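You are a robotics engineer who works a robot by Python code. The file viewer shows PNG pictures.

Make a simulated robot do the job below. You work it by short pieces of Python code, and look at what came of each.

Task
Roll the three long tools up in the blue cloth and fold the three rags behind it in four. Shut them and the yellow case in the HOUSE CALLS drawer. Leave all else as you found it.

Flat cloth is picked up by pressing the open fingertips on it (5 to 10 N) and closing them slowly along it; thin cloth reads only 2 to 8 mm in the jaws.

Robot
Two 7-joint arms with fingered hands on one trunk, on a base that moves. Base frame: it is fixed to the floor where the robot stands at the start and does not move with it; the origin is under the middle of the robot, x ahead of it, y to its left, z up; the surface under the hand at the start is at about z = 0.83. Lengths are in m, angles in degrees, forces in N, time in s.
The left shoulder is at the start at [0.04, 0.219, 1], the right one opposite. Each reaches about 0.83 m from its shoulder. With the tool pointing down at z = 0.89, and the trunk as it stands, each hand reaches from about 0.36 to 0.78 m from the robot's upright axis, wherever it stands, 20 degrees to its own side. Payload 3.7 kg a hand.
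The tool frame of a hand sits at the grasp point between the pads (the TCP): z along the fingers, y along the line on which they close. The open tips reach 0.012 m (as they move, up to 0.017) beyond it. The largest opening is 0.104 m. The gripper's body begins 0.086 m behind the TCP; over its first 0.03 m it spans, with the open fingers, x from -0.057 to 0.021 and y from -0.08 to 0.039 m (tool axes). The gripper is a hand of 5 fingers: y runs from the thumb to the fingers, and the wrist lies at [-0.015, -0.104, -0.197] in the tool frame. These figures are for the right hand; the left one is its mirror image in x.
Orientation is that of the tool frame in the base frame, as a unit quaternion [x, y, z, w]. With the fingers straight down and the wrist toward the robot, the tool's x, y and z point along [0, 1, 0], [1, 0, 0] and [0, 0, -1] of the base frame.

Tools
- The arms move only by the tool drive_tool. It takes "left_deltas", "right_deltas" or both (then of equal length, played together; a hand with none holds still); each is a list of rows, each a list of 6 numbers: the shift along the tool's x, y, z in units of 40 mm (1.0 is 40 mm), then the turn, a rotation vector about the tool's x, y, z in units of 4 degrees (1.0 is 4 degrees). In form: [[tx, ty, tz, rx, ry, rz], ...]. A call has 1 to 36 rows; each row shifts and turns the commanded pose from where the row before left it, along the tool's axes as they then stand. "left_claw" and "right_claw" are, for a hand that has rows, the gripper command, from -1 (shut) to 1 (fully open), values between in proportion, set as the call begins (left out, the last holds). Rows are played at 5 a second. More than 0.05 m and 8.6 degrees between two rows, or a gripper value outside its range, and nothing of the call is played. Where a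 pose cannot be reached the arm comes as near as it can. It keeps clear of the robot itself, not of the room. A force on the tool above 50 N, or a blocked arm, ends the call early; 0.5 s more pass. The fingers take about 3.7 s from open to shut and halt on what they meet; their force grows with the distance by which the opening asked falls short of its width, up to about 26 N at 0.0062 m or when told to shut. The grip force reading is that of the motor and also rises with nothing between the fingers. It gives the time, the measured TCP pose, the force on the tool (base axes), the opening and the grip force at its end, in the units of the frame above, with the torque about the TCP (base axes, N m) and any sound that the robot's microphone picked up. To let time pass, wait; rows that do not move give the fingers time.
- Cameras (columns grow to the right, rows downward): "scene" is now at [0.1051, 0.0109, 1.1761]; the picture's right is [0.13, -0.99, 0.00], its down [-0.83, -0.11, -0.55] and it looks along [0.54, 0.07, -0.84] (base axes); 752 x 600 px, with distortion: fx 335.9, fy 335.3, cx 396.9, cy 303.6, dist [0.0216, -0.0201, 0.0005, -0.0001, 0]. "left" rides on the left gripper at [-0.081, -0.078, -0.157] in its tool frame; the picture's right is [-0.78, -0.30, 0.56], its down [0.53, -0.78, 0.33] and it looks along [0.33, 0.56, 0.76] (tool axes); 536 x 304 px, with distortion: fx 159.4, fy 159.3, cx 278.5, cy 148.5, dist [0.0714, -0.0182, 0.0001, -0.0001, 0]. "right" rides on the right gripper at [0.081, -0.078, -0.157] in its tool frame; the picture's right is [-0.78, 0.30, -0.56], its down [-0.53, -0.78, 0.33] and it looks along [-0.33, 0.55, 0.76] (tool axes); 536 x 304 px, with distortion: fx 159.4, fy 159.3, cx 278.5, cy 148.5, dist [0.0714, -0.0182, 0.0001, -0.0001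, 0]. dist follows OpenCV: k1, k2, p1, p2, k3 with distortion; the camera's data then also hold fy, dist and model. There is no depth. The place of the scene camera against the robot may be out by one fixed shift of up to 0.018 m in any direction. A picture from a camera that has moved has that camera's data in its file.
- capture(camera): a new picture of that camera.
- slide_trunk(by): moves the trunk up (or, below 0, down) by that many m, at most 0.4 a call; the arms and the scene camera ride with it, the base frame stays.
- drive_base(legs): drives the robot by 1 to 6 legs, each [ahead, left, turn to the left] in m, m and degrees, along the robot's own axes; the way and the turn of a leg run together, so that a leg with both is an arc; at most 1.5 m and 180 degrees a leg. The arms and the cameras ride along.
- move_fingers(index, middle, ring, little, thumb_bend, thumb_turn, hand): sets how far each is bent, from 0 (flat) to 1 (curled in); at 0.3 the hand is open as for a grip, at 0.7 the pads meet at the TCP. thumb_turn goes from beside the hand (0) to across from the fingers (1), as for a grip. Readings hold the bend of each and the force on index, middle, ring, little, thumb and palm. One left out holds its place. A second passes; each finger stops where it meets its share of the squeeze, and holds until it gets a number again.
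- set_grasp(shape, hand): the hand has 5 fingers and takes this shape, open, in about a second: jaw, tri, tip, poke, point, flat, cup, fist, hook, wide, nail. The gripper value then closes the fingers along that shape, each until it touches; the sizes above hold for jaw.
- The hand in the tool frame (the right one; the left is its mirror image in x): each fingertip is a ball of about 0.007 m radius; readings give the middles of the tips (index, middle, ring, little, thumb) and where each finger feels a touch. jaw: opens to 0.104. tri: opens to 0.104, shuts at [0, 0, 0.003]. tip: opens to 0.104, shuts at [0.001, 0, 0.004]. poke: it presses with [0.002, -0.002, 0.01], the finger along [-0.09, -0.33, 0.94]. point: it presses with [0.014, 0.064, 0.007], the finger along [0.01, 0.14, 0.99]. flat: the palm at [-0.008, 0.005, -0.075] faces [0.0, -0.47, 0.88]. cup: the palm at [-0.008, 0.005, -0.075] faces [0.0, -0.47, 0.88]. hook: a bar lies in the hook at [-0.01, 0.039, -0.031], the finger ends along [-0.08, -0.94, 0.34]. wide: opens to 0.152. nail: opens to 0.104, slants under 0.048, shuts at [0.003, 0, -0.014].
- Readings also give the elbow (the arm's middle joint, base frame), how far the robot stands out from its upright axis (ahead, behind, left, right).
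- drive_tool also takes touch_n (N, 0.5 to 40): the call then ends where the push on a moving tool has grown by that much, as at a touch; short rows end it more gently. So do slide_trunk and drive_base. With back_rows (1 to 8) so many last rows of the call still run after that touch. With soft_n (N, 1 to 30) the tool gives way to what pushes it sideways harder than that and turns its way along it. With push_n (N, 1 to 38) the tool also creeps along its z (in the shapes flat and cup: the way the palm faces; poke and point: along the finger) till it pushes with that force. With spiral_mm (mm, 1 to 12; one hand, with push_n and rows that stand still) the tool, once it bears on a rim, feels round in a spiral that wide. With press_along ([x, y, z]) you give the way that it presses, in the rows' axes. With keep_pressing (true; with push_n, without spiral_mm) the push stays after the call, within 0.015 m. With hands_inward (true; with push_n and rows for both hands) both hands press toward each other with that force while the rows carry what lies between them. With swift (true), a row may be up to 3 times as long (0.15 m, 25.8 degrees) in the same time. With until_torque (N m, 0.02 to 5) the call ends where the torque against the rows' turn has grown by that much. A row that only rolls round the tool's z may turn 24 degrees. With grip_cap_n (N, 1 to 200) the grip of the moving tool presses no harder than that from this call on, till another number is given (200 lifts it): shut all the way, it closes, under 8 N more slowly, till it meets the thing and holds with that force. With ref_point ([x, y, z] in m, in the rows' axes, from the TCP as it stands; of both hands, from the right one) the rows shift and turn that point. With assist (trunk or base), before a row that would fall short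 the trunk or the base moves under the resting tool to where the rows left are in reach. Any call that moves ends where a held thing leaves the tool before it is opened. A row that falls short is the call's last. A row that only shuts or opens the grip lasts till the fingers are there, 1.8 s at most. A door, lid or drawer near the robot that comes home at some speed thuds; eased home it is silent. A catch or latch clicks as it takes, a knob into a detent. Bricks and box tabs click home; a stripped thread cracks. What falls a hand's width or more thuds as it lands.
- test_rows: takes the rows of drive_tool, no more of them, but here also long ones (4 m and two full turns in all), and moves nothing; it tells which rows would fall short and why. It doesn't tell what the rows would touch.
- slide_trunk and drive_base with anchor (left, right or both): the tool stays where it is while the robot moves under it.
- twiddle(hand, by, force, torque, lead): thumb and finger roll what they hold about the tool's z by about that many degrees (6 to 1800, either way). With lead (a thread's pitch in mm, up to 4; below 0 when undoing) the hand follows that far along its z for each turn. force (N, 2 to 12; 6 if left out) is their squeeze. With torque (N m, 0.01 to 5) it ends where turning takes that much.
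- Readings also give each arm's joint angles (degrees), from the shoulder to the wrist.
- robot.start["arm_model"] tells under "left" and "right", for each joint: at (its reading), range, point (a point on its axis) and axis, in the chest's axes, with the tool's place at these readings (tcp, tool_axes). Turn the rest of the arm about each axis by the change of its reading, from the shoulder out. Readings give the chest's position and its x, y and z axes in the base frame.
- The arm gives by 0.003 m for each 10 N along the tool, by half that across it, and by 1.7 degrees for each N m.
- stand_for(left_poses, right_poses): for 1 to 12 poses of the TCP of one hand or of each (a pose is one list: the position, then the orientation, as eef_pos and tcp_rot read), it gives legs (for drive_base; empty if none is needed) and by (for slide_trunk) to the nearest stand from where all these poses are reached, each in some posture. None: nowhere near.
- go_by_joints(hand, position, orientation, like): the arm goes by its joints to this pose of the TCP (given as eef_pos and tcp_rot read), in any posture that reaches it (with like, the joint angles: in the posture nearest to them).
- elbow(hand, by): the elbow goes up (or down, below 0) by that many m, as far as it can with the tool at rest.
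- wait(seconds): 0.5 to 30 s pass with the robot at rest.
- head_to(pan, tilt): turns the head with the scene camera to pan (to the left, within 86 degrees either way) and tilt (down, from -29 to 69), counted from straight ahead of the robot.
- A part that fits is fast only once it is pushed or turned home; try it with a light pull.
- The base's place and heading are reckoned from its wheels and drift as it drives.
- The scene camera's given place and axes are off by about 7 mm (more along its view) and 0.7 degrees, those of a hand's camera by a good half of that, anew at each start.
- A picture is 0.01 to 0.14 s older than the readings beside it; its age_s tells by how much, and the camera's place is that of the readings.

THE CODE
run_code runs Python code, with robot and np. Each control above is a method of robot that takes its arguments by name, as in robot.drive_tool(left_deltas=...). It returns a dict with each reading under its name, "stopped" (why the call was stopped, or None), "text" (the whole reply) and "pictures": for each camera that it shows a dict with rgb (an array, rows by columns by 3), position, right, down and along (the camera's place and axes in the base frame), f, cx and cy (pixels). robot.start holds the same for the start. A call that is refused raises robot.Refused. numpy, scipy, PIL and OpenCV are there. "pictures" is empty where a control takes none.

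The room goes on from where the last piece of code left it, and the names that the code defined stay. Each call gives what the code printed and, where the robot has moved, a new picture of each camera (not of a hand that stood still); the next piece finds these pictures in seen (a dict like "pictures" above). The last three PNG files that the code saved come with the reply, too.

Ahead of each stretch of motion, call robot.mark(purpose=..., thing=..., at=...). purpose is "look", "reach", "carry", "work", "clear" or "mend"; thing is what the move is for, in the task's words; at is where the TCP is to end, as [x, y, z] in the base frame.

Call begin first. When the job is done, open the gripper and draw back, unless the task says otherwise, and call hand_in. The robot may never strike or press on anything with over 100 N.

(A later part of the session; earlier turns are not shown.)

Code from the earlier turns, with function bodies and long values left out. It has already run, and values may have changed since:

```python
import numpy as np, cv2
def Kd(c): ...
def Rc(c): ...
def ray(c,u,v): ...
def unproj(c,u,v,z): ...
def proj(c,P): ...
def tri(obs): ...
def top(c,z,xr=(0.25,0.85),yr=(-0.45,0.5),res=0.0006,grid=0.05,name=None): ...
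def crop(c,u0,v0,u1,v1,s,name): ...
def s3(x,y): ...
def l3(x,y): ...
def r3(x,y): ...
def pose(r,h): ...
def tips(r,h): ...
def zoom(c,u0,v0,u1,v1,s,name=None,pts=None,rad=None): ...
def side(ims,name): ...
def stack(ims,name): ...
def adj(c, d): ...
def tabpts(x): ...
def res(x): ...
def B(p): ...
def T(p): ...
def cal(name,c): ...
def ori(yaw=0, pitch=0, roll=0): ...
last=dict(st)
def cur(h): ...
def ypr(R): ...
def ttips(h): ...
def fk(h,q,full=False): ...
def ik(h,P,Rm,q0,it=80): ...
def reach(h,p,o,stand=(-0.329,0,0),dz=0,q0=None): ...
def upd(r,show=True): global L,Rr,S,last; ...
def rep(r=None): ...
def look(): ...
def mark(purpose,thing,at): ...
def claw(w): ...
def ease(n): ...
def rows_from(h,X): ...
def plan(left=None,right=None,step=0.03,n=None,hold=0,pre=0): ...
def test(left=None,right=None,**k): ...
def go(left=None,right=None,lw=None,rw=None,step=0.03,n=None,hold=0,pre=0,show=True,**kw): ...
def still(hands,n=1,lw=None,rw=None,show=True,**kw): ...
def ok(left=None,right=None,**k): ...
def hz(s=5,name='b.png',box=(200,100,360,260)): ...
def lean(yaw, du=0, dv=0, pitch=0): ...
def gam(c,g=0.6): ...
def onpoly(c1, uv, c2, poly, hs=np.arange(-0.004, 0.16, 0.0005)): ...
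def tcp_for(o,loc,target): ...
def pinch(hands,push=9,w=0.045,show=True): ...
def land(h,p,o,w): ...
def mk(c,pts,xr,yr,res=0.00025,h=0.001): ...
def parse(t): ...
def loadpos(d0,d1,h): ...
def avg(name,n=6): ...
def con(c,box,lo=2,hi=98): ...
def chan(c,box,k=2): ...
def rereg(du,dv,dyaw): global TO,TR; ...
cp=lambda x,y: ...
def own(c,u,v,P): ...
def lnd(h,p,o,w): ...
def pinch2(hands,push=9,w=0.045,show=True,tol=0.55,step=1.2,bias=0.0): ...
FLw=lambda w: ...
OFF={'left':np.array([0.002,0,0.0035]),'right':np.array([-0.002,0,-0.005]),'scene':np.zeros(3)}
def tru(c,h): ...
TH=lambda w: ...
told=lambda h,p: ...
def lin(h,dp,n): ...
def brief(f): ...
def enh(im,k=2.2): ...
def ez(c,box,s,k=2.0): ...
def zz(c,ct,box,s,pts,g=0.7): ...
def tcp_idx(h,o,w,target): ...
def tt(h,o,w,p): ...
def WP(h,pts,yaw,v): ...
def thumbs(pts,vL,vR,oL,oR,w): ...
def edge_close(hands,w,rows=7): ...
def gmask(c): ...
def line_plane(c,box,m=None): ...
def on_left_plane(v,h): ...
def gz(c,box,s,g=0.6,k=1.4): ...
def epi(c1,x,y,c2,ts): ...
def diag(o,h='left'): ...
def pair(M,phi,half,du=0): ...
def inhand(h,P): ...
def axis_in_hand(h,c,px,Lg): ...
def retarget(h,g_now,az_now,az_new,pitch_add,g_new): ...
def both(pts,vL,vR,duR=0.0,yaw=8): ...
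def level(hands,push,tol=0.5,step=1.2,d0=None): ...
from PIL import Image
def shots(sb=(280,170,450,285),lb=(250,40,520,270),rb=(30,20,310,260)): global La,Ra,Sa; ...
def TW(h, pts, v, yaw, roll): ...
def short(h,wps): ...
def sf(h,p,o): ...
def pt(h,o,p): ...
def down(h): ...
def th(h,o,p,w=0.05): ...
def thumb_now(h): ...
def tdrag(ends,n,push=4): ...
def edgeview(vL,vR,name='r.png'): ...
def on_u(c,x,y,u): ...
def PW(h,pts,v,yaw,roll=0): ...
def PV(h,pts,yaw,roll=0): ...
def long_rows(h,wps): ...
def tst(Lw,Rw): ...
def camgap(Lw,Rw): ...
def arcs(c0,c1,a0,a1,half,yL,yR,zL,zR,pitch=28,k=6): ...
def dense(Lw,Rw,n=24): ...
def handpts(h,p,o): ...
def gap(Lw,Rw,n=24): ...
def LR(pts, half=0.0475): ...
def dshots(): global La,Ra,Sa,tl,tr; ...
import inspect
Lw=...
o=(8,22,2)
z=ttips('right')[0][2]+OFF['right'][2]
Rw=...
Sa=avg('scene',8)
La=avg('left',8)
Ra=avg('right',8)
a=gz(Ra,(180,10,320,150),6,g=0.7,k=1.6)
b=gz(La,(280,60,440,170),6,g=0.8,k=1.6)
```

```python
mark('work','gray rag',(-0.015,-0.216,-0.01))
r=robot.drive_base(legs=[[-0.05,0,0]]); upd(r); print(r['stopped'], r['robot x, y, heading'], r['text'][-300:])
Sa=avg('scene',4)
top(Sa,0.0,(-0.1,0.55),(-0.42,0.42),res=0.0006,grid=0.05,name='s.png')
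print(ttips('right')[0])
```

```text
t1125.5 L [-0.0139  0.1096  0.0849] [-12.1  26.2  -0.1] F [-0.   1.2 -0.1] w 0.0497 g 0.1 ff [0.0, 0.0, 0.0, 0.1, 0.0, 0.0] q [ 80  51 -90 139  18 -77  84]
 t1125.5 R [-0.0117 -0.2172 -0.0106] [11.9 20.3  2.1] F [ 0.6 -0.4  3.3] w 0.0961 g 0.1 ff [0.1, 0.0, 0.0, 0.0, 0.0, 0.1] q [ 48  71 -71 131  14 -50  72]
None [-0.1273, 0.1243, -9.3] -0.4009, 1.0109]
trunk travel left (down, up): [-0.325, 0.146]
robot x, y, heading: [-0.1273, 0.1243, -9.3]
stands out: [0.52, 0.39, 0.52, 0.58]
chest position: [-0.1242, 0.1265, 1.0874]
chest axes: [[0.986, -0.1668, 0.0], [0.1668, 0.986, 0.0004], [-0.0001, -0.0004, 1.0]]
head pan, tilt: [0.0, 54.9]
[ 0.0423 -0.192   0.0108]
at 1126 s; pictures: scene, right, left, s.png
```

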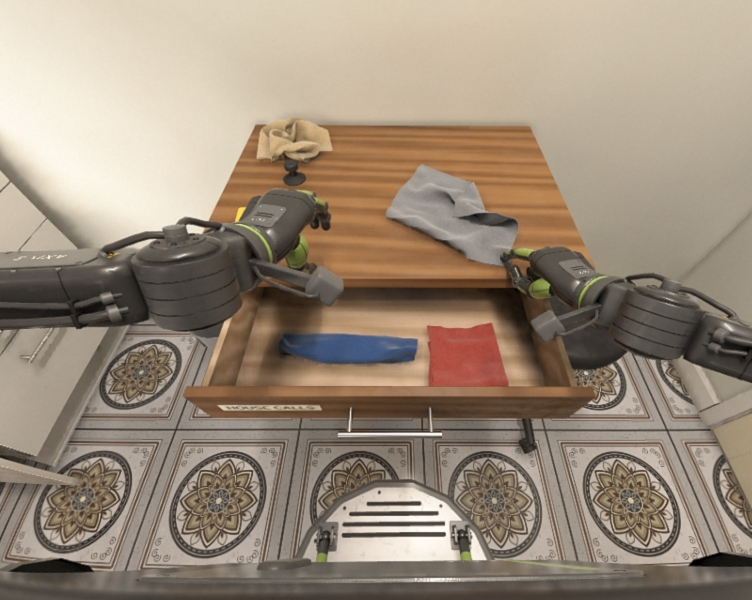

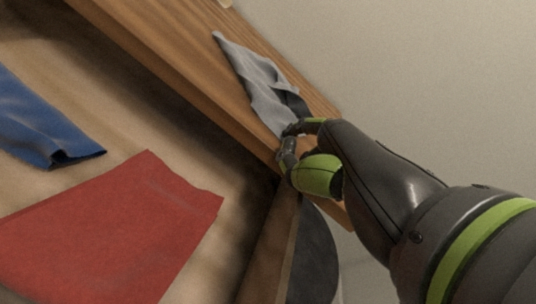

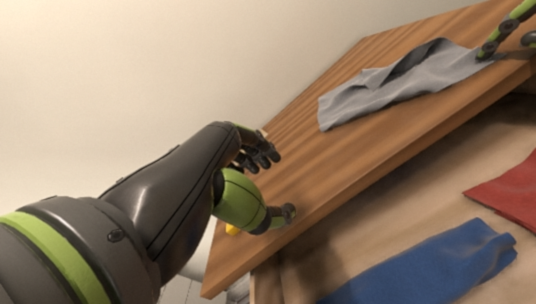

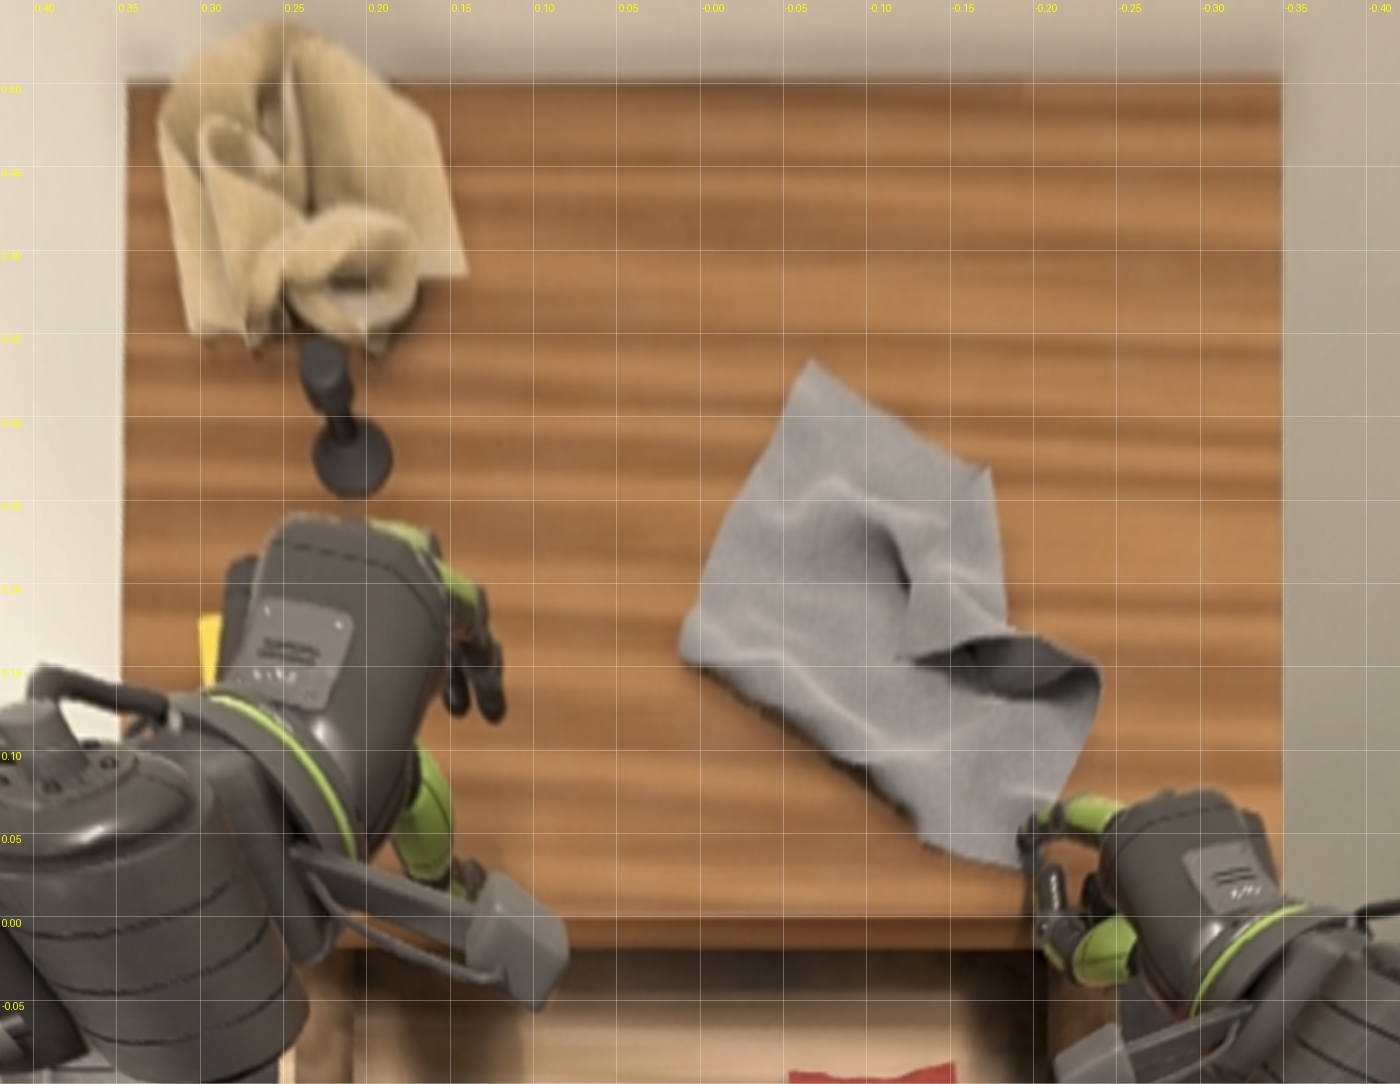

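```python
mark('reach','gray rag',(0.08,-0.185,0.03))
pR,_=cur('right')
r=go(None,[(pR+np.array([0.012,0.003,0.025]),(12,22,2)),(np.array([0.045,-0.195,0.06]),(10,27,1))],step=0.025)
r=robot.set_grasp(shape='jaw',hand='right'); upd(r)
Sa=avg('scene',4); Ra=avg('right',4)
a=top(tru(Ra,'right'),0.002,(-0.02,0.2),(-0.28,-0.04),res=0.0003,grid=0.02)
b=top(Sa,0.002,(-0.02,0.2),(-0.28,-0.04),res=0.0003,grid=0.02)
side([a,b],'s.png')
print(th('right',(10,30,0),(0.05,-0.19,0.012)))
```

```text
t1127.2 L [-0.0131  0.1092  0.0845] [-12.1  26.1  -0.1] F [-0.   1.3  0.1] w 0.0497 g 0.1 ff [0.0, 0.0, 0.1, 0.0, 0.0, 0.0] q [ 80  51 -90 139  18 -77  84]
 t1127.2 R [ 0.0453 -0.1945  0.0595] [10.  27.   1.2] F [-0.2 -0.3 -0.2] w 0.0961 g 0.2 ff [0.0, 0.0, 0.1, 0.0, 0.1, 0.0] q [ 56  62 -66 128  18 -58  68]
   right joints allow a turn about the tool's z of : [110.0, -40.0]
 t1128.1 L [-0.013   0.1093  0.0844] [-12.1  26.1  -0.1] F [-0.1  1.3  0.1] w 0.0497 g 0.1 ff [0.1, 0.0, 0.1, 0.0, 0.0, 0.0] q [ 80  51 -90 139  18 -77  84]
 t1128.1 R [ 0.0457 -0.1946  0.0594] [10.  27.   1.2] F [-0.  -0.4 -0.1] w 0.0969 g 0.2 ff [0.0, 0.0, 0.0, 0.1, 0.1, 0.0] q [ 56  62 -66 128  18 -58  68]
(array([ 0.0782, -0.1854,  0.0358]), (10, 30, 0))
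at 1128 s; pictures: scene, right, s.png
```

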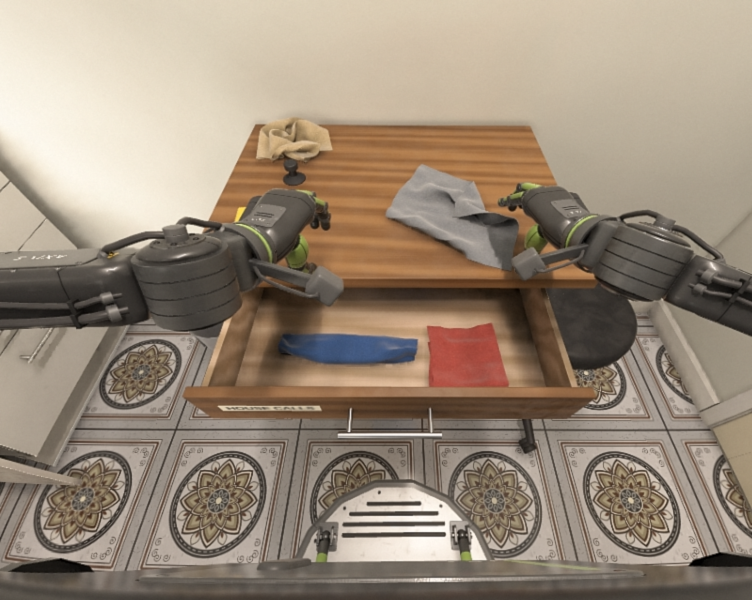

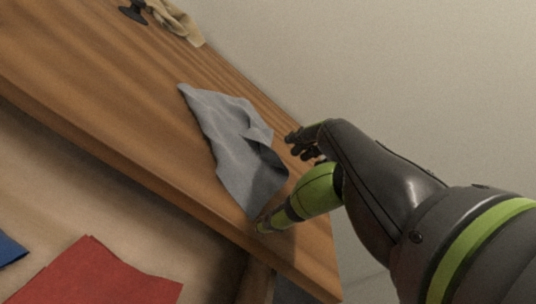

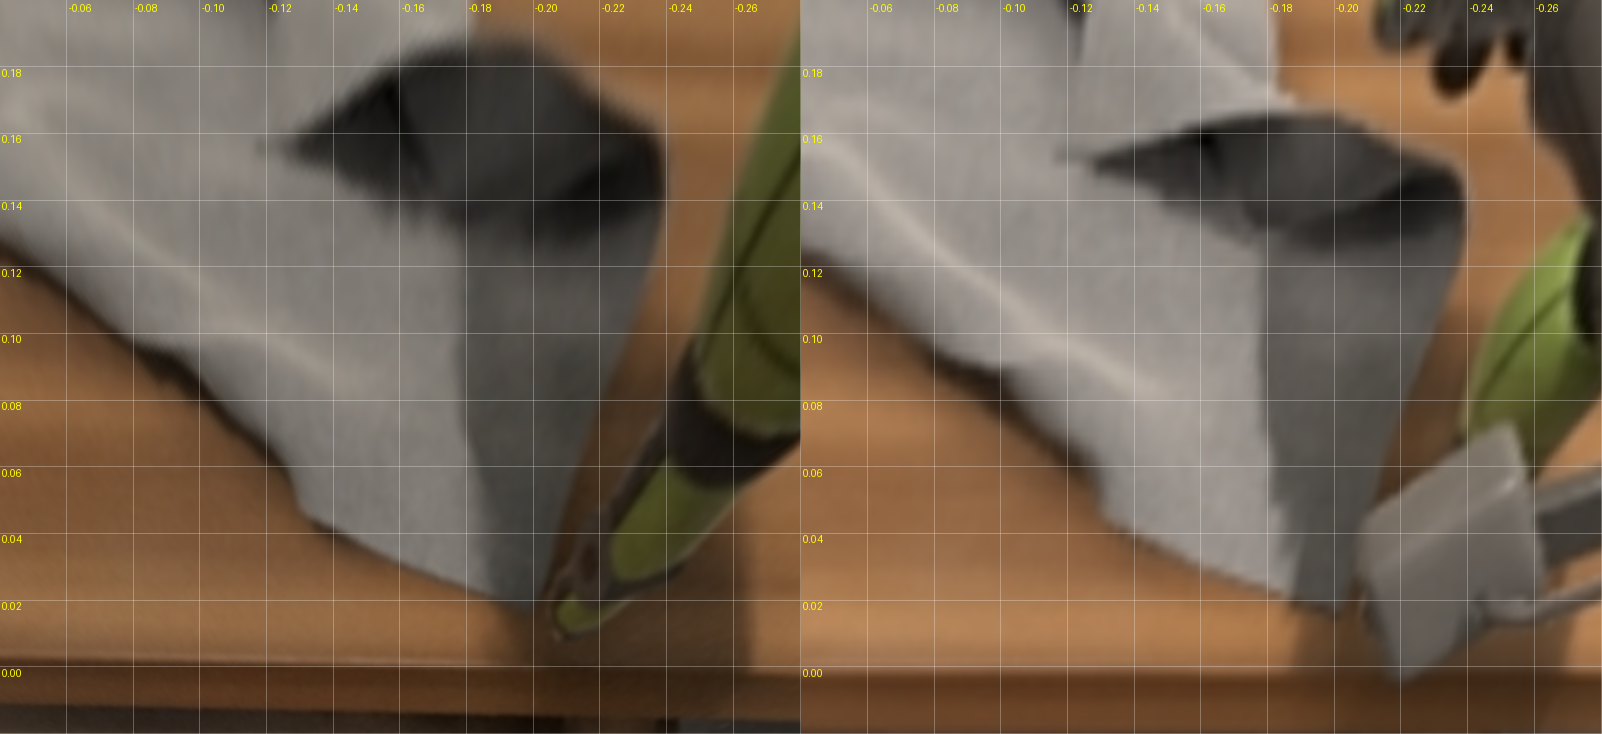

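```python
o=(10,30,0)
r=go(None,[th('right',o,(0.036,-0.192,0.028)),th('right',o,(0.042,-0.192,0.017))],rw=0.05,step=0.008,pre=3,hold=1)
r=go(None,[th('right',o,(0.042,-0.192,0.011))],step=0.008,show=False)
mark('work','gray rag',(0.03,-0.185,0.03))
r=still(['right'],n=4,push_n=4,**down('right'))
print(thumb_now('right'))
r=tdrag({'right':(0.003,-0.188)},4)
print(thumb_now('right'))
mark('reach','gray rag',(0.01,-0.185,0.02))
oR=(9,46,0); w=0.045
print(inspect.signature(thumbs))
Lw,Rw=thumbs([(-0.002,0.024),(-0.027,0.02),(-0.042,0.003),(-0.036,-0.019)],0.03,-0.186,(-9,46,0),oR,w)
Rw[0]=th('right',(10,33,0),(-0.002,-0.188,0.022),w=w)
Rw[1]=th('right',(9,40,0),(-0.027,-0.187,0.02),w=w)
print(short('right',Rw))
r=go(None,Rw,rw=w,step=0.015)
Sa=avg('scene',4); Ra=avg('right',4)
a=top(tru(Ra,'right'),0.0,(-0.06,0.14),(-0.28,-0.06),res=0.0003,grid=0.02)
b=gz(Ra,(190,100,330,230),5,g=0.6,k=1.4)
side([a,b],'s.png')
```

```text
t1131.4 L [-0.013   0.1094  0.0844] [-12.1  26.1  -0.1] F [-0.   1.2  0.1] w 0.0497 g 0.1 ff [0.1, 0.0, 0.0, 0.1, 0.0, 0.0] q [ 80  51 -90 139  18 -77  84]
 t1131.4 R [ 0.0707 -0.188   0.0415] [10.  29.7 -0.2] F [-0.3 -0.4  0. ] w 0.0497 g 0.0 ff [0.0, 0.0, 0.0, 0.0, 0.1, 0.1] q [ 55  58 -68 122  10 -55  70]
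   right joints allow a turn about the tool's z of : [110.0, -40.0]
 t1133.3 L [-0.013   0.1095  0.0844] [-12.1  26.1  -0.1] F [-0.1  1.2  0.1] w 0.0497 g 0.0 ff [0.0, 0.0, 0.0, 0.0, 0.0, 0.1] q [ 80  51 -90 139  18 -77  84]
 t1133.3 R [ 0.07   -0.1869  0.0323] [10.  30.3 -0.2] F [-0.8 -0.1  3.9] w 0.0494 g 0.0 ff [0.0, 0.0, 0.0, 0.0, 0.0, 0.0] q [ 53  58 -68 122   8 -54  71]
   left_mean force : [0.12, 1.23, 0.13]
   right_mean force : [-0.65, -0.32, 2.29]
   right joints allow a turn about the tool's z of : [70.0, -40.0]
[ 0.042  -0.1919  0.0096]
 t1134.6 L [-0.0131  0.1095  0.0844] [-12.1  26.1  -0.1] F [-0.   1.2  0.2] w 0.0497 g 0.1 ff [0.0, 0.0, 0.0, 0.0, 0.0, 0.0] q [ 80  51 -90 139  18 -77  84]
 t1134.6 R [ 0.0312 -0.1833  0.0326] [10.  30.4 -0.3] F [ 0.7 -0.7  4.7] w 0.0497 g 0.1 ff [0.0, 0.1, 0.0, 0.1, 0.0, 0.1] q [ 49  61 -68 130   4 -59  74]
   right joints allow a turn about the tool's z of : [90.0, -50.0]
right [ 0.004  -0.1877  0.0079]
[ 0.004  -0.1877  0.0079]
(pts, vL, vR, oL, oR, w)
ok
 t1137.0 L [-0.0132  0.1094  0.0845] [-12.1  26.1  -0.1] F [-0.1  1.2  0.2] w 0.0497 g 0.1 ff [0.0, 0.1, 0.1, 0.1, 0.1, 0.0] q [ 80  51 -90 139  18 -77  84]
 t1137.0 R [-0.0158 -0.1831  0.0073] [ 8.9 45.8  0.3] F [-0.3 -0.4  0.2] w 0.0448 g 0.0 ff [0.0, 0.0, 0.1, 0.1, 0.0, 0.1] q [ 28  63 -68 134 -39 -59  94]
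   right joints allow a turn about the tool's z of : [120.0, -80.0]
at 1137 s; pictures: scene, right, s.png
```

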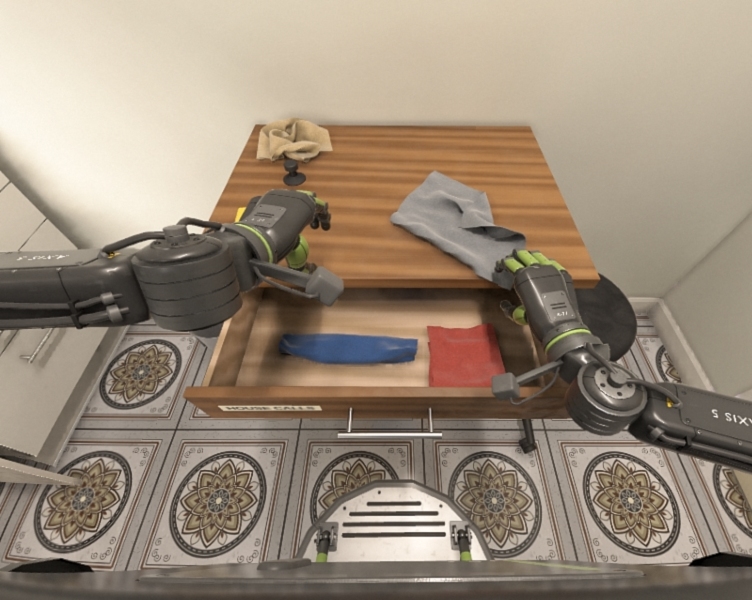

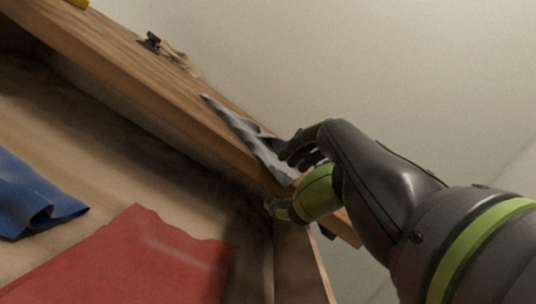

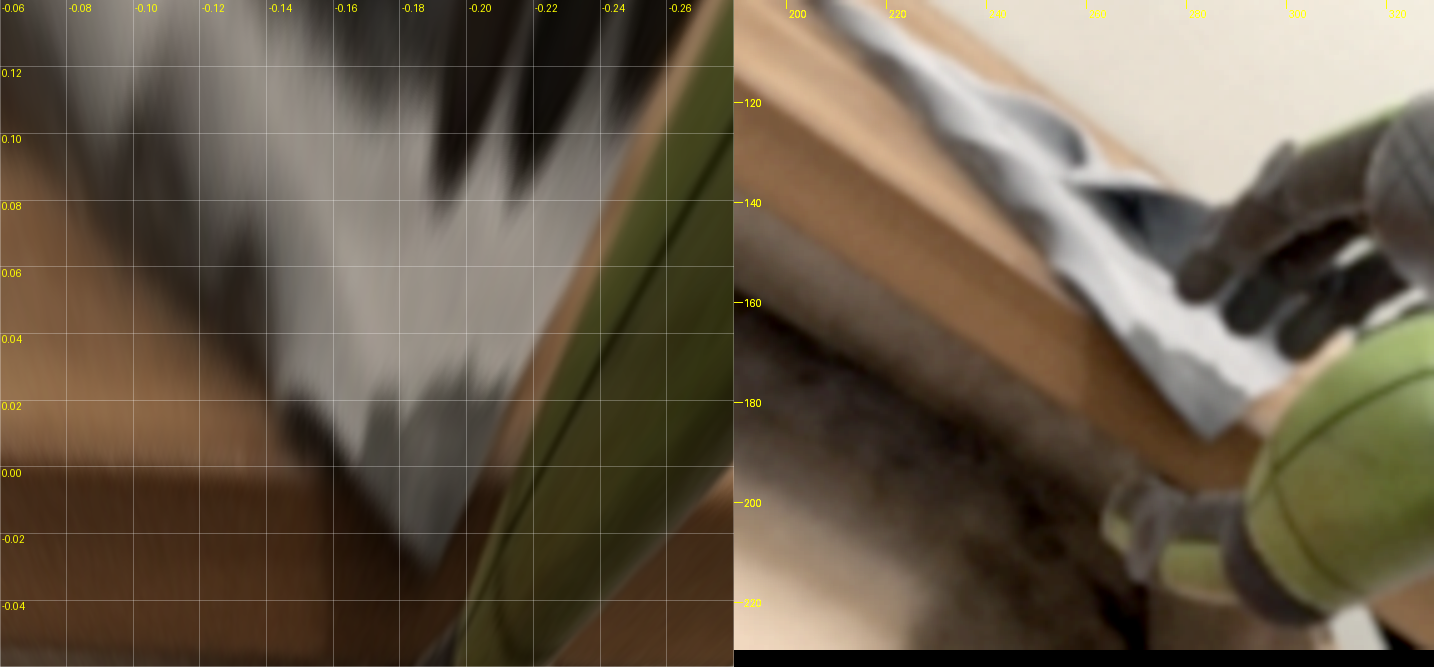

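```python
Lw,Rw=thumbs([(-0.02,-0.025),(-0.0115,-0.018),(-0.0105,-0.005),(-0.0105,0.002)],0.03,-0.185,(-9,46,0),oR,w)
r=go(None,Rw,step=0.01)
r=edge_close(['right'],w,rows=8)
Ra=avg('right',4)
gz(Ra,(190,100,330,230),6,g=0.6,k=1.4).save('s.png')
```

```text
t1138.8 L [-0.0131  0.1093  0.0844] [-12.1  26.1  -0.1] F [-0.   1.2  0.1] w 0.0497 g 0.1 ff [0.1, 0.0, 0.1, 0.1, 0.0, 0.0] q [ 80  51 -90 139  18 -77  84]
 t1138.8 R [ 0.0101 -0.1822  0.0299] [ 9.  46.1 -0.1] F [-0.2 -0.4  0.1] w 0.0448 g 0.0 ff [0.1, 0.1, 0.0, 0.1, 0.0, 0.0] q [ 34  62 -68 133 -31 -58  91]
   right joints allow a turn about the tool's z of : [110.0, -80.0]
 t1141.2 L [-0.0132  0.1094  0.0845] [-12.1  26.1  -0.1] F [0.  1.1 0.1] w 0.0497 g 0.1 ff [0.1, 0.0, 0.0, 0.0, 0.0, 0.1] q [ 80  51 -90 139  18 -77  84]
 t1141.2 R [-0.0015 -0.1839  0.0186] [ 8.9 46.1 -0.2] F [-0.1 -0.2  0.4] w 0.0 g 25.8 ff [0.1, 0.1, 0.0, 0.0, 0.1, 0.0] q [ 31  63 -68 133 -35 -58  93]
   left_mean force : [0.14, 1.19, 0.1]
   right_mean force : [-0.21, -0.3, 0.37]
   right joints allow a turn about the tool's z of : [110.0, -80.0]
at 1141 s; pictures: scene, right, s.png
```

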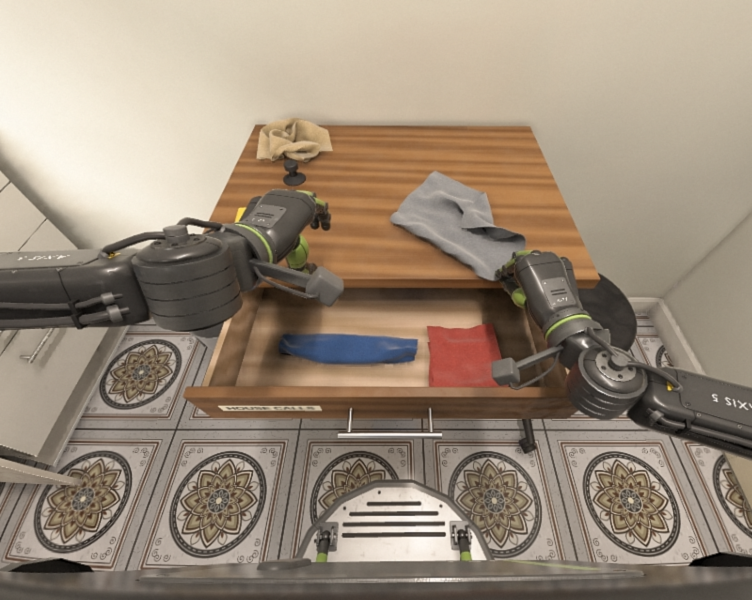

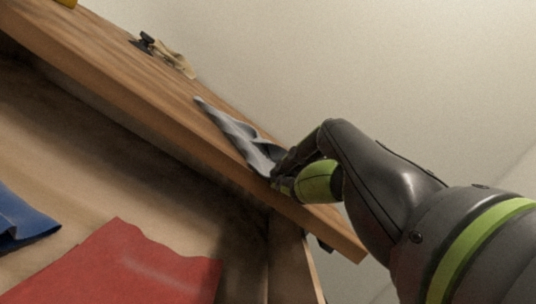

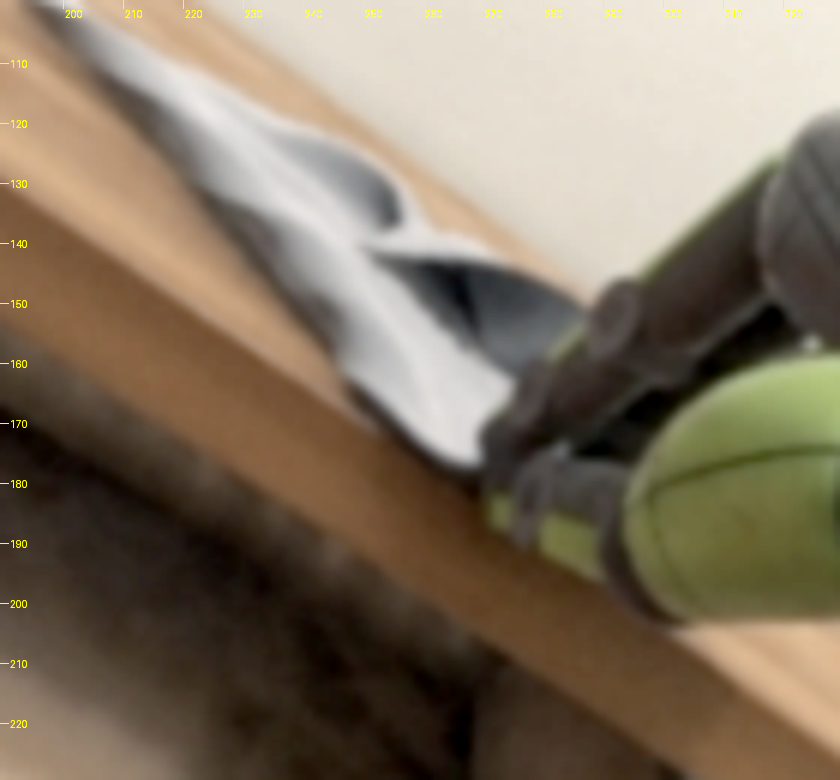

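```python
mark('work','gray rag',(0.2,-0.13,0.32))
Rw=[(np.array([0.015,-0.18,0.07]),(9,42,0)),(np.array([0.07,-0.165,0.18]),(9,35,0)),(np.array([0.15,-0.145,0.28]),(9,28,0)),(np.array([0.2,-0.13,0.32]),(9,25,0))]
print(short('right',Rw))
r=go(None,Rw,step=0.025,hold=2)
Sa=avg('scene',4); La=avg('left',4); Ra=avg('right',4)
print(proj(Sa,cur('right')[0]))
a=gz(Sa,(360,40,560,260),4,g=0.9,k=1.3)
b=gz(La,(280,0,480,180),5,g=0.8,k=1.3)
side([a,b],'s.png')
```

```text
ok
 t1145.6 L [-0.0131  0.1099  0.0844] [-12.1  26.2  -0.1] F [0.  1.  0.1] w 0.0497 g 0.1 ff [0.0, 0.1, 0.0, 0.1, 0.0, 0.0] q [ 80  51 -90 140  18 -77  84]
 t1145.6 R [ 0.1999 -0.1291  0.3202] [ 9.5 25.4  0.1] F [-0.  -0.5 -0.4] w 0.0 g 25.9 ff [0.1, 0.1, 0.1, 0.0, 0.0, 0.1] q [ 94  28 -58  80  49 -74  36]
   left_mean force : [0.19, 0.99, 0.08]
   right_mean force : [-0.06, -0.58, -0.24]
   right joints allow a turn about the tool's z of : [90.0, -80.0]
[[496.6826 -10.7097]]
at 1146 s; pictures: scene, right, s.png
```

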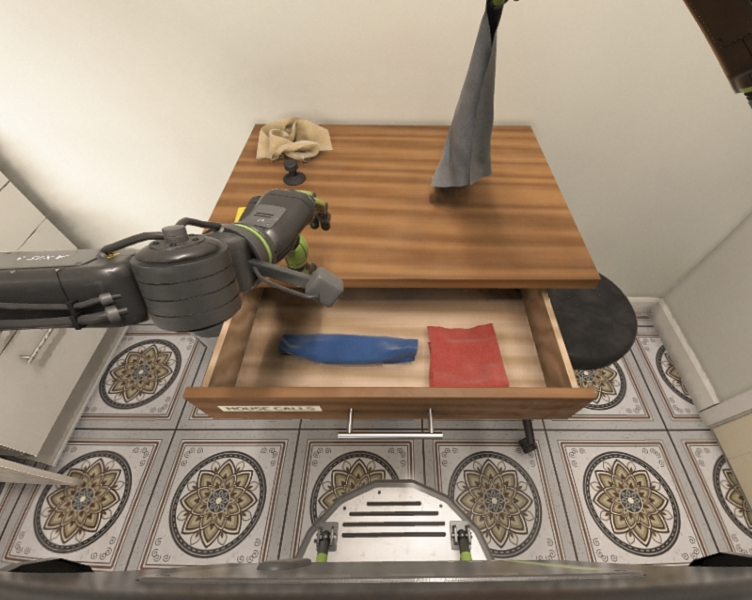

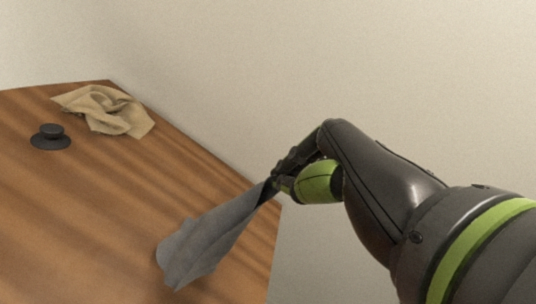

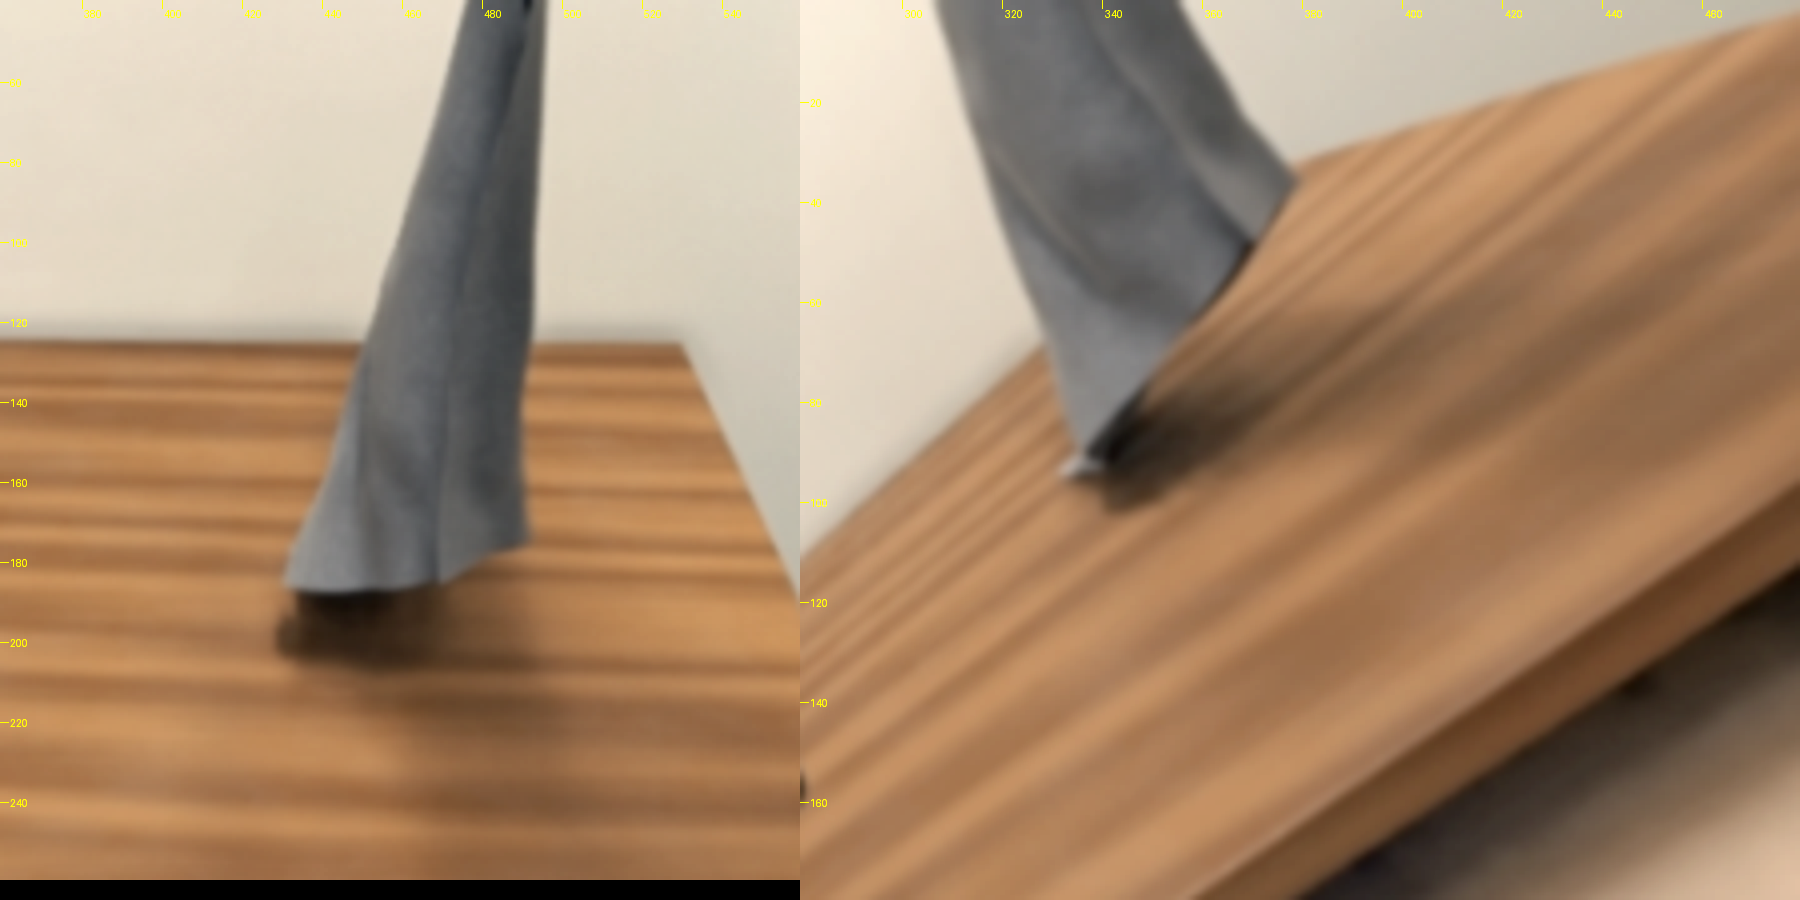

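```python
Sa=avg('scene',8); La=avg('left',8); Ra=avg('right',8)
a=ez(Sa,(420,0,530,200),5,k=2.2)
b=ez(Ra,(140,165,300,304),7,k=2.2)
side([a,b],'s.png')
Lt=tru(La,'left'); Rt=tru(Ra,'right')
print(tri([(Sa,492,175.5),(Lt,379.5,35.5),(Rt,176,291)]))
print(tri([(Sa,470,184.5),(Lt,369,50)]))
print(tri([(Sa,432,186),(Lt,337,91)]))
```

```text
(array([ 0.1357, -0.1476,  0.0955]), [0.0189, 0.0061, 0.0182])
(array([ 0.149 , -0.1353,  0.0768]), [0.0, 0.0])
(array([ 0.215 , -0.0785,  0.0263]), [0.0002, 0.0002])
at 1148 s; pictures: s.png
```

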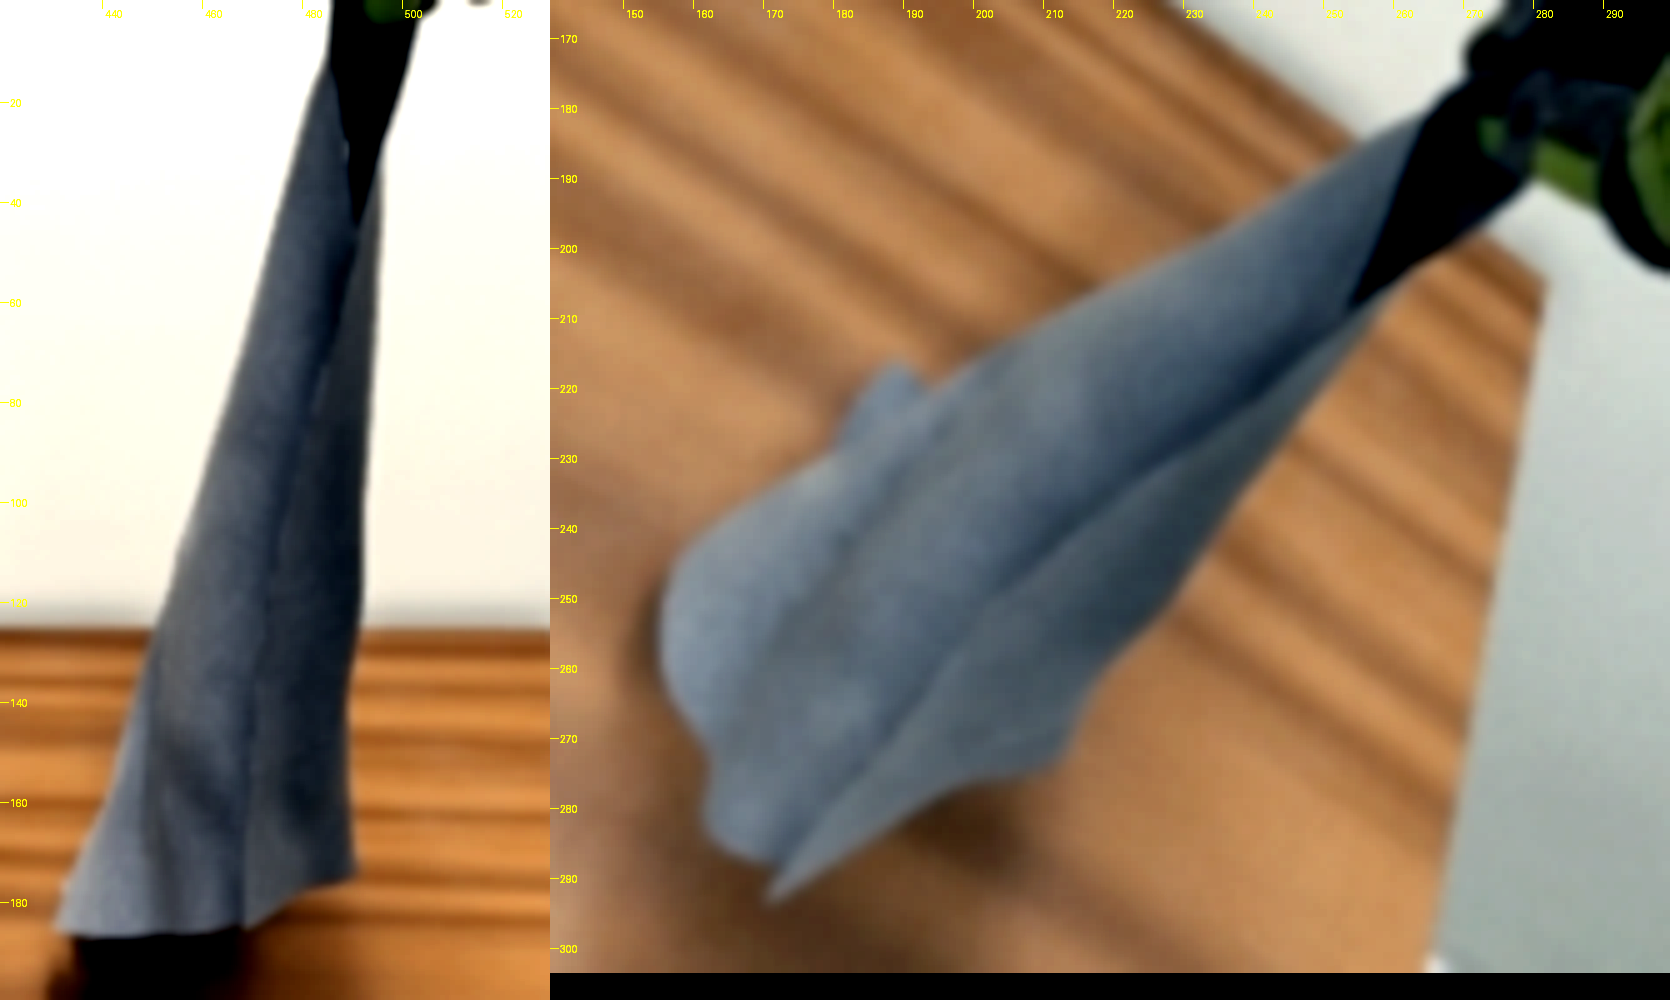

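```python
for obs in ([(Sa,469,185.5),(Rt,170.5,293.5)],[(Sa,491,175),(Rt,212,274)],[(Sa,481,178),(Rt,197,277)],[(Sa,431,186),(Rt,156,250)],[(Sa,433,176),(Rt,188,216)]):
    P,e=tri(obs); print(P,e,proj(Lt,P))
ez(La,(290,0,410,110),12,k=2.2).save('s.png')
print(Lt['position'],Rt['position'],Sa['position'])
```

```text
[ 0.136  -0.1284  0.0839] [0.002, 0.002] [[369.1223  48.2629]]
[ 0.1809 -0.1757  0.074 ] [0.002, 0.002] [[376.7262  37.2469]]
[ 0.1668 -0.154   0.0774] [0.0028, 0.0028] [[371.2193  43.1327]]
[ 0.1825 -0.072   0.0496] [0.0001, 0.0001] [[337.0557  86.0364]]
[ 0.2765 -0.0829  0.0082] [0.0035, 0.0035] [[330.0442  92.7897]]
[-0.1623  0.0567  0.1951] [ 0.0499 -0.0698  0.4235] [-0.3579 -0.001   0.4328]
at 1148 s; pictures: s.png
```

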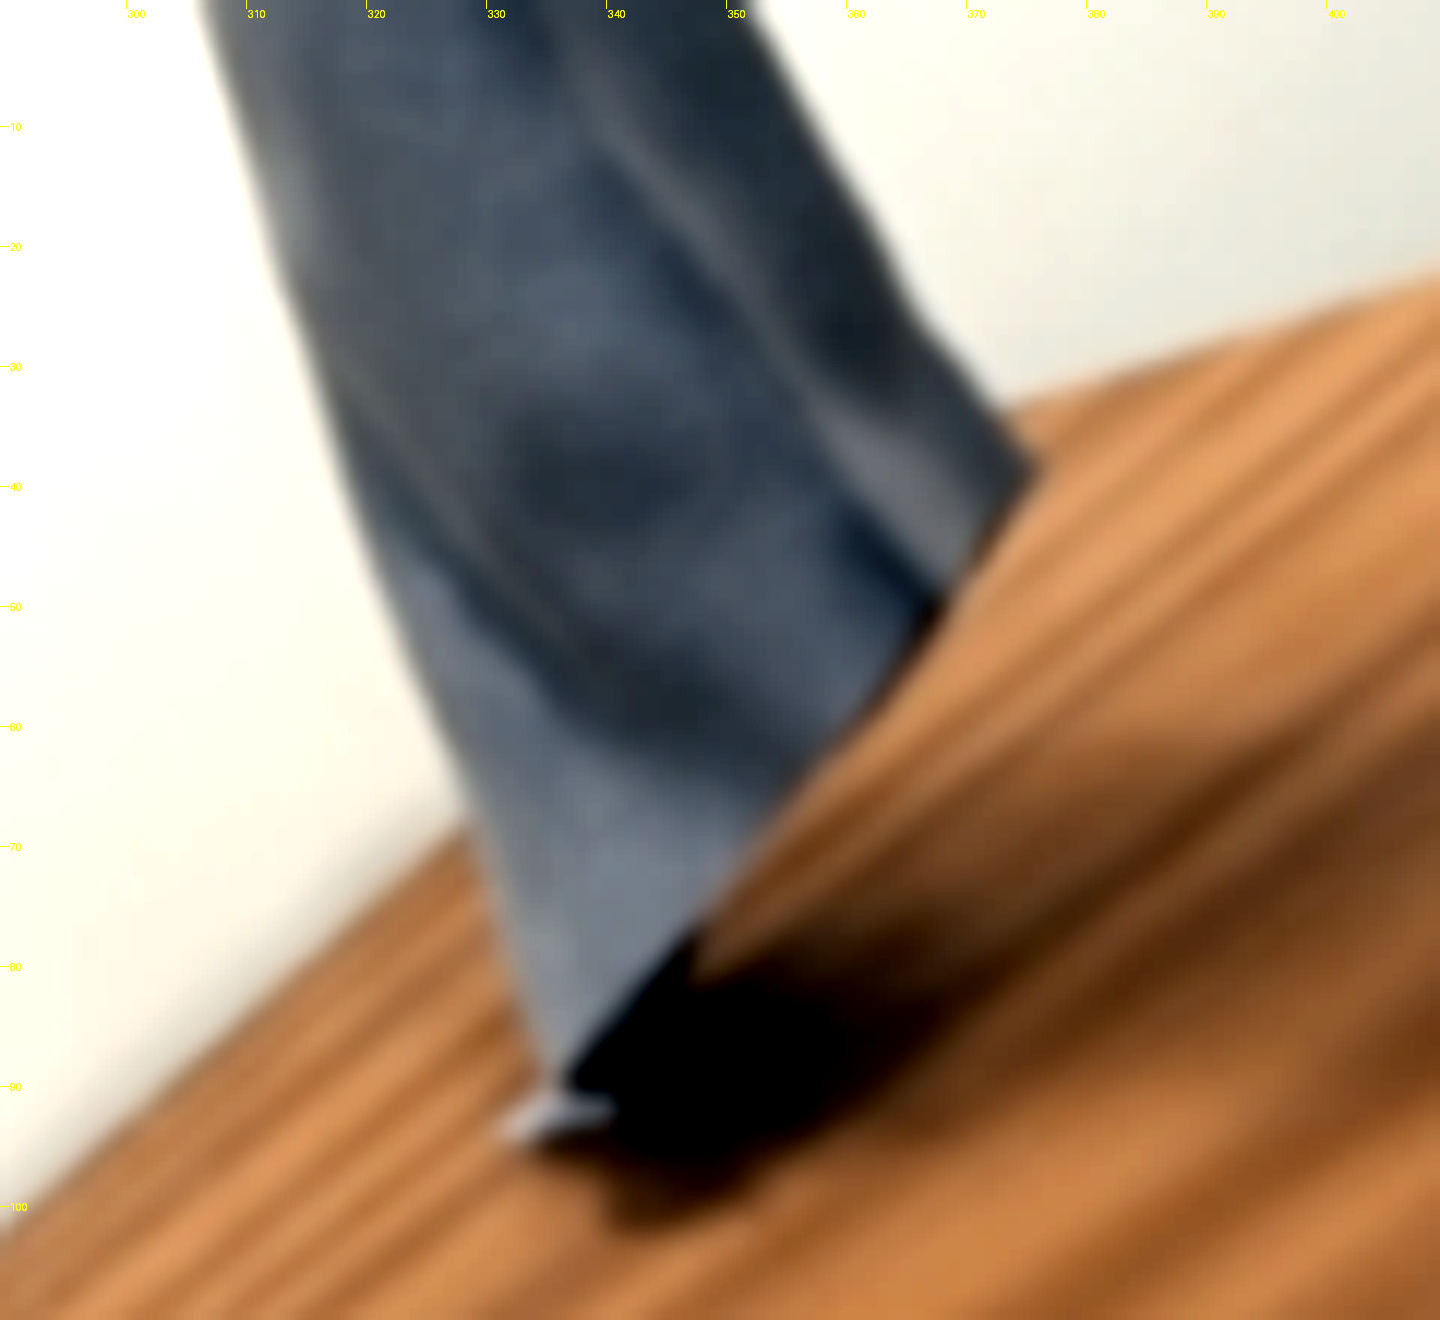

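```python
def axes(o):
    M=ori(*o); M=M.as_matrix() if hasattr(M,'as_matrix') else M
    return M
for o in [(20,10,-55),(20,0,-55),(10,10,-50),(35,10,-55),(50,10,-55)]:
    print(o, np.round(axes(o).T,2).tolist())
    Lw=[(np.array([0.06,0.02,0.12]),(o[0]/2,18,o[2]/2)),(np.array([0.12,-0.08,0.13]),o),(np.array([0.15,-0.125,0.115]),o)]
    print('  ',short('left',Lw)[:250])
Rw=[(np.array([0.2,-0.15,0.34]),(-21,25,0))]
print(short('right',Rw))
```

```text
(20, 10, -55) [[-0.2, 0.54, -0.82], [0.88, 0.47, 0.1], [0.44, -0.7, -0.56]]
   ok
(20, 0, -55) [[-0.2, 0.54, -0.82], [0.94, 0.34, 0.0], [0.28, -0.77, -0.57]]
   ok
(10, 10, -50) [[-0.11, 0.63, -0.77], [0.95, 0.3, 0.11], [0.3, -0.71, -0.63]]
   ok
(35, 10, -55) [[-0.33, 0.47, -0.82], [0.73, 0.68, 0.1], [0.6, -0.56, -0.56]]
   ok
(50, 10, -55) [[-0.44, 0.37, -0.82], [0.52, 0.85, 0.1], [0.73, -0.39, -0.56]]
   ok
ok
at 1148 s; pictures: scene
```

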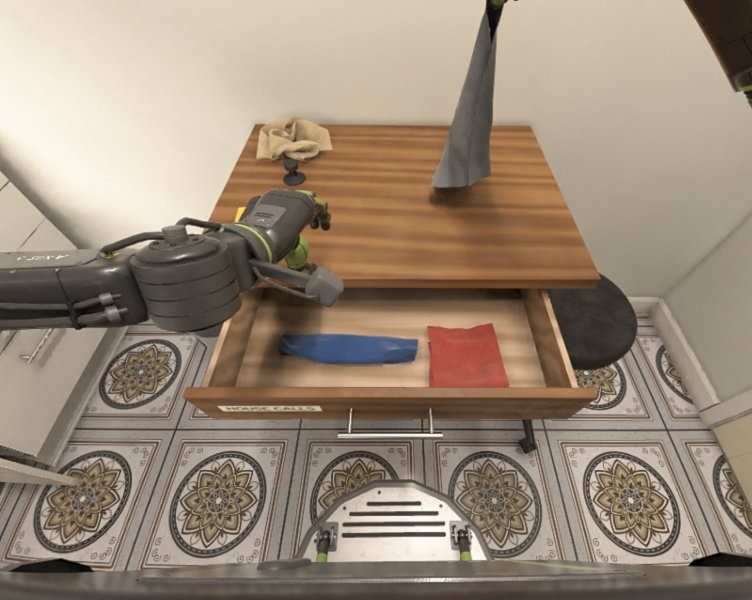

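```python
Dc=np.array([0.136,-0.1284,0.084]); al=np.array([0.77,-0.64,0]); nr=np.array([0.64,0.77,0])
oD=(45,10,-68); wD=0.035
def fpose(a,n_,hh,o=oD,w=wD):
    # pose with the index tip centre at Dc+a*al+n_*nr, height hh (true)
    M=axes(o); tipI=np.array([-0.006,0.007+w/2,0.004])
    p=Dc+a*al+n_*nr; p[2]=hh
    return (told('left',p-M@tipI),o)
Lw=[(np.array([0.04,0.04,0.115]),(10,20,-28)),(np.array([0.07,-0.04,0.12]),(32,14,-55)),fpose(-0.03,0.014,0.106)]
print(Lw[-1], short('left',Lw+[fpose(0.02,0.014,0.106)]))
mark('reach','gray rag',tuple(fpose(0.018,0.0,0.106)[0]))
r=go(Lw,None,lw=wD,step=0.025)
La=avg('left',6); Ra=avg('right',6); Lt=tru(La,'left'); Rt=tru(Ra,'right')
print(proj(Lt,Dc),proj(Rt,Dc), ttips('left'))
a=ez(La,(220,90,370,240),6,k=1.6); b=ez(Ra,(110,190,240,304),7,k=1.6)
side([a,b],'s.png')
```

```text
(array([ 0.1009, -0.1146,  0.0968]), (45, 10, -68)) ok
 t1152.4 L [ 0.1006 -0.114   0.0962] [ 45.2   9.7 -67.9] F [-0.   1.2  0. ] w 0.0335 g 0.1 ff [0.0, 0.0, 0.1, 0.0, 0.1, 0.0] q [ 62   0 -80  92 -14 -94 155]
 t1152.4 R [ 0.1999 -0.13    0.3196] [ 9.4 24.9  0.1] F [-0.  -0.5 -0.1] w 0.0 g 26.1 ff [0.1, 0.0, 0.1, 0.0, 0.0, 0.0] q [ 95  28 -58  79  49 -74  36]
   left joints allow a turn about the tool's z of : [230.0, -60.0]
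[[290.398  183.4939]] [[170.8372 294.2092]] [[ 0.1193 -0.0978  0.1017]
 [ 0.1143 -0.0941  0.0863]
 [ 0.1083 -0.0855  0.0714]
 [ 0.096  -0.0747  0.0631]
 [ 0.0877 -0.1363  0.0936]]
at 1152 s; pictures: scene, left, s.png
```

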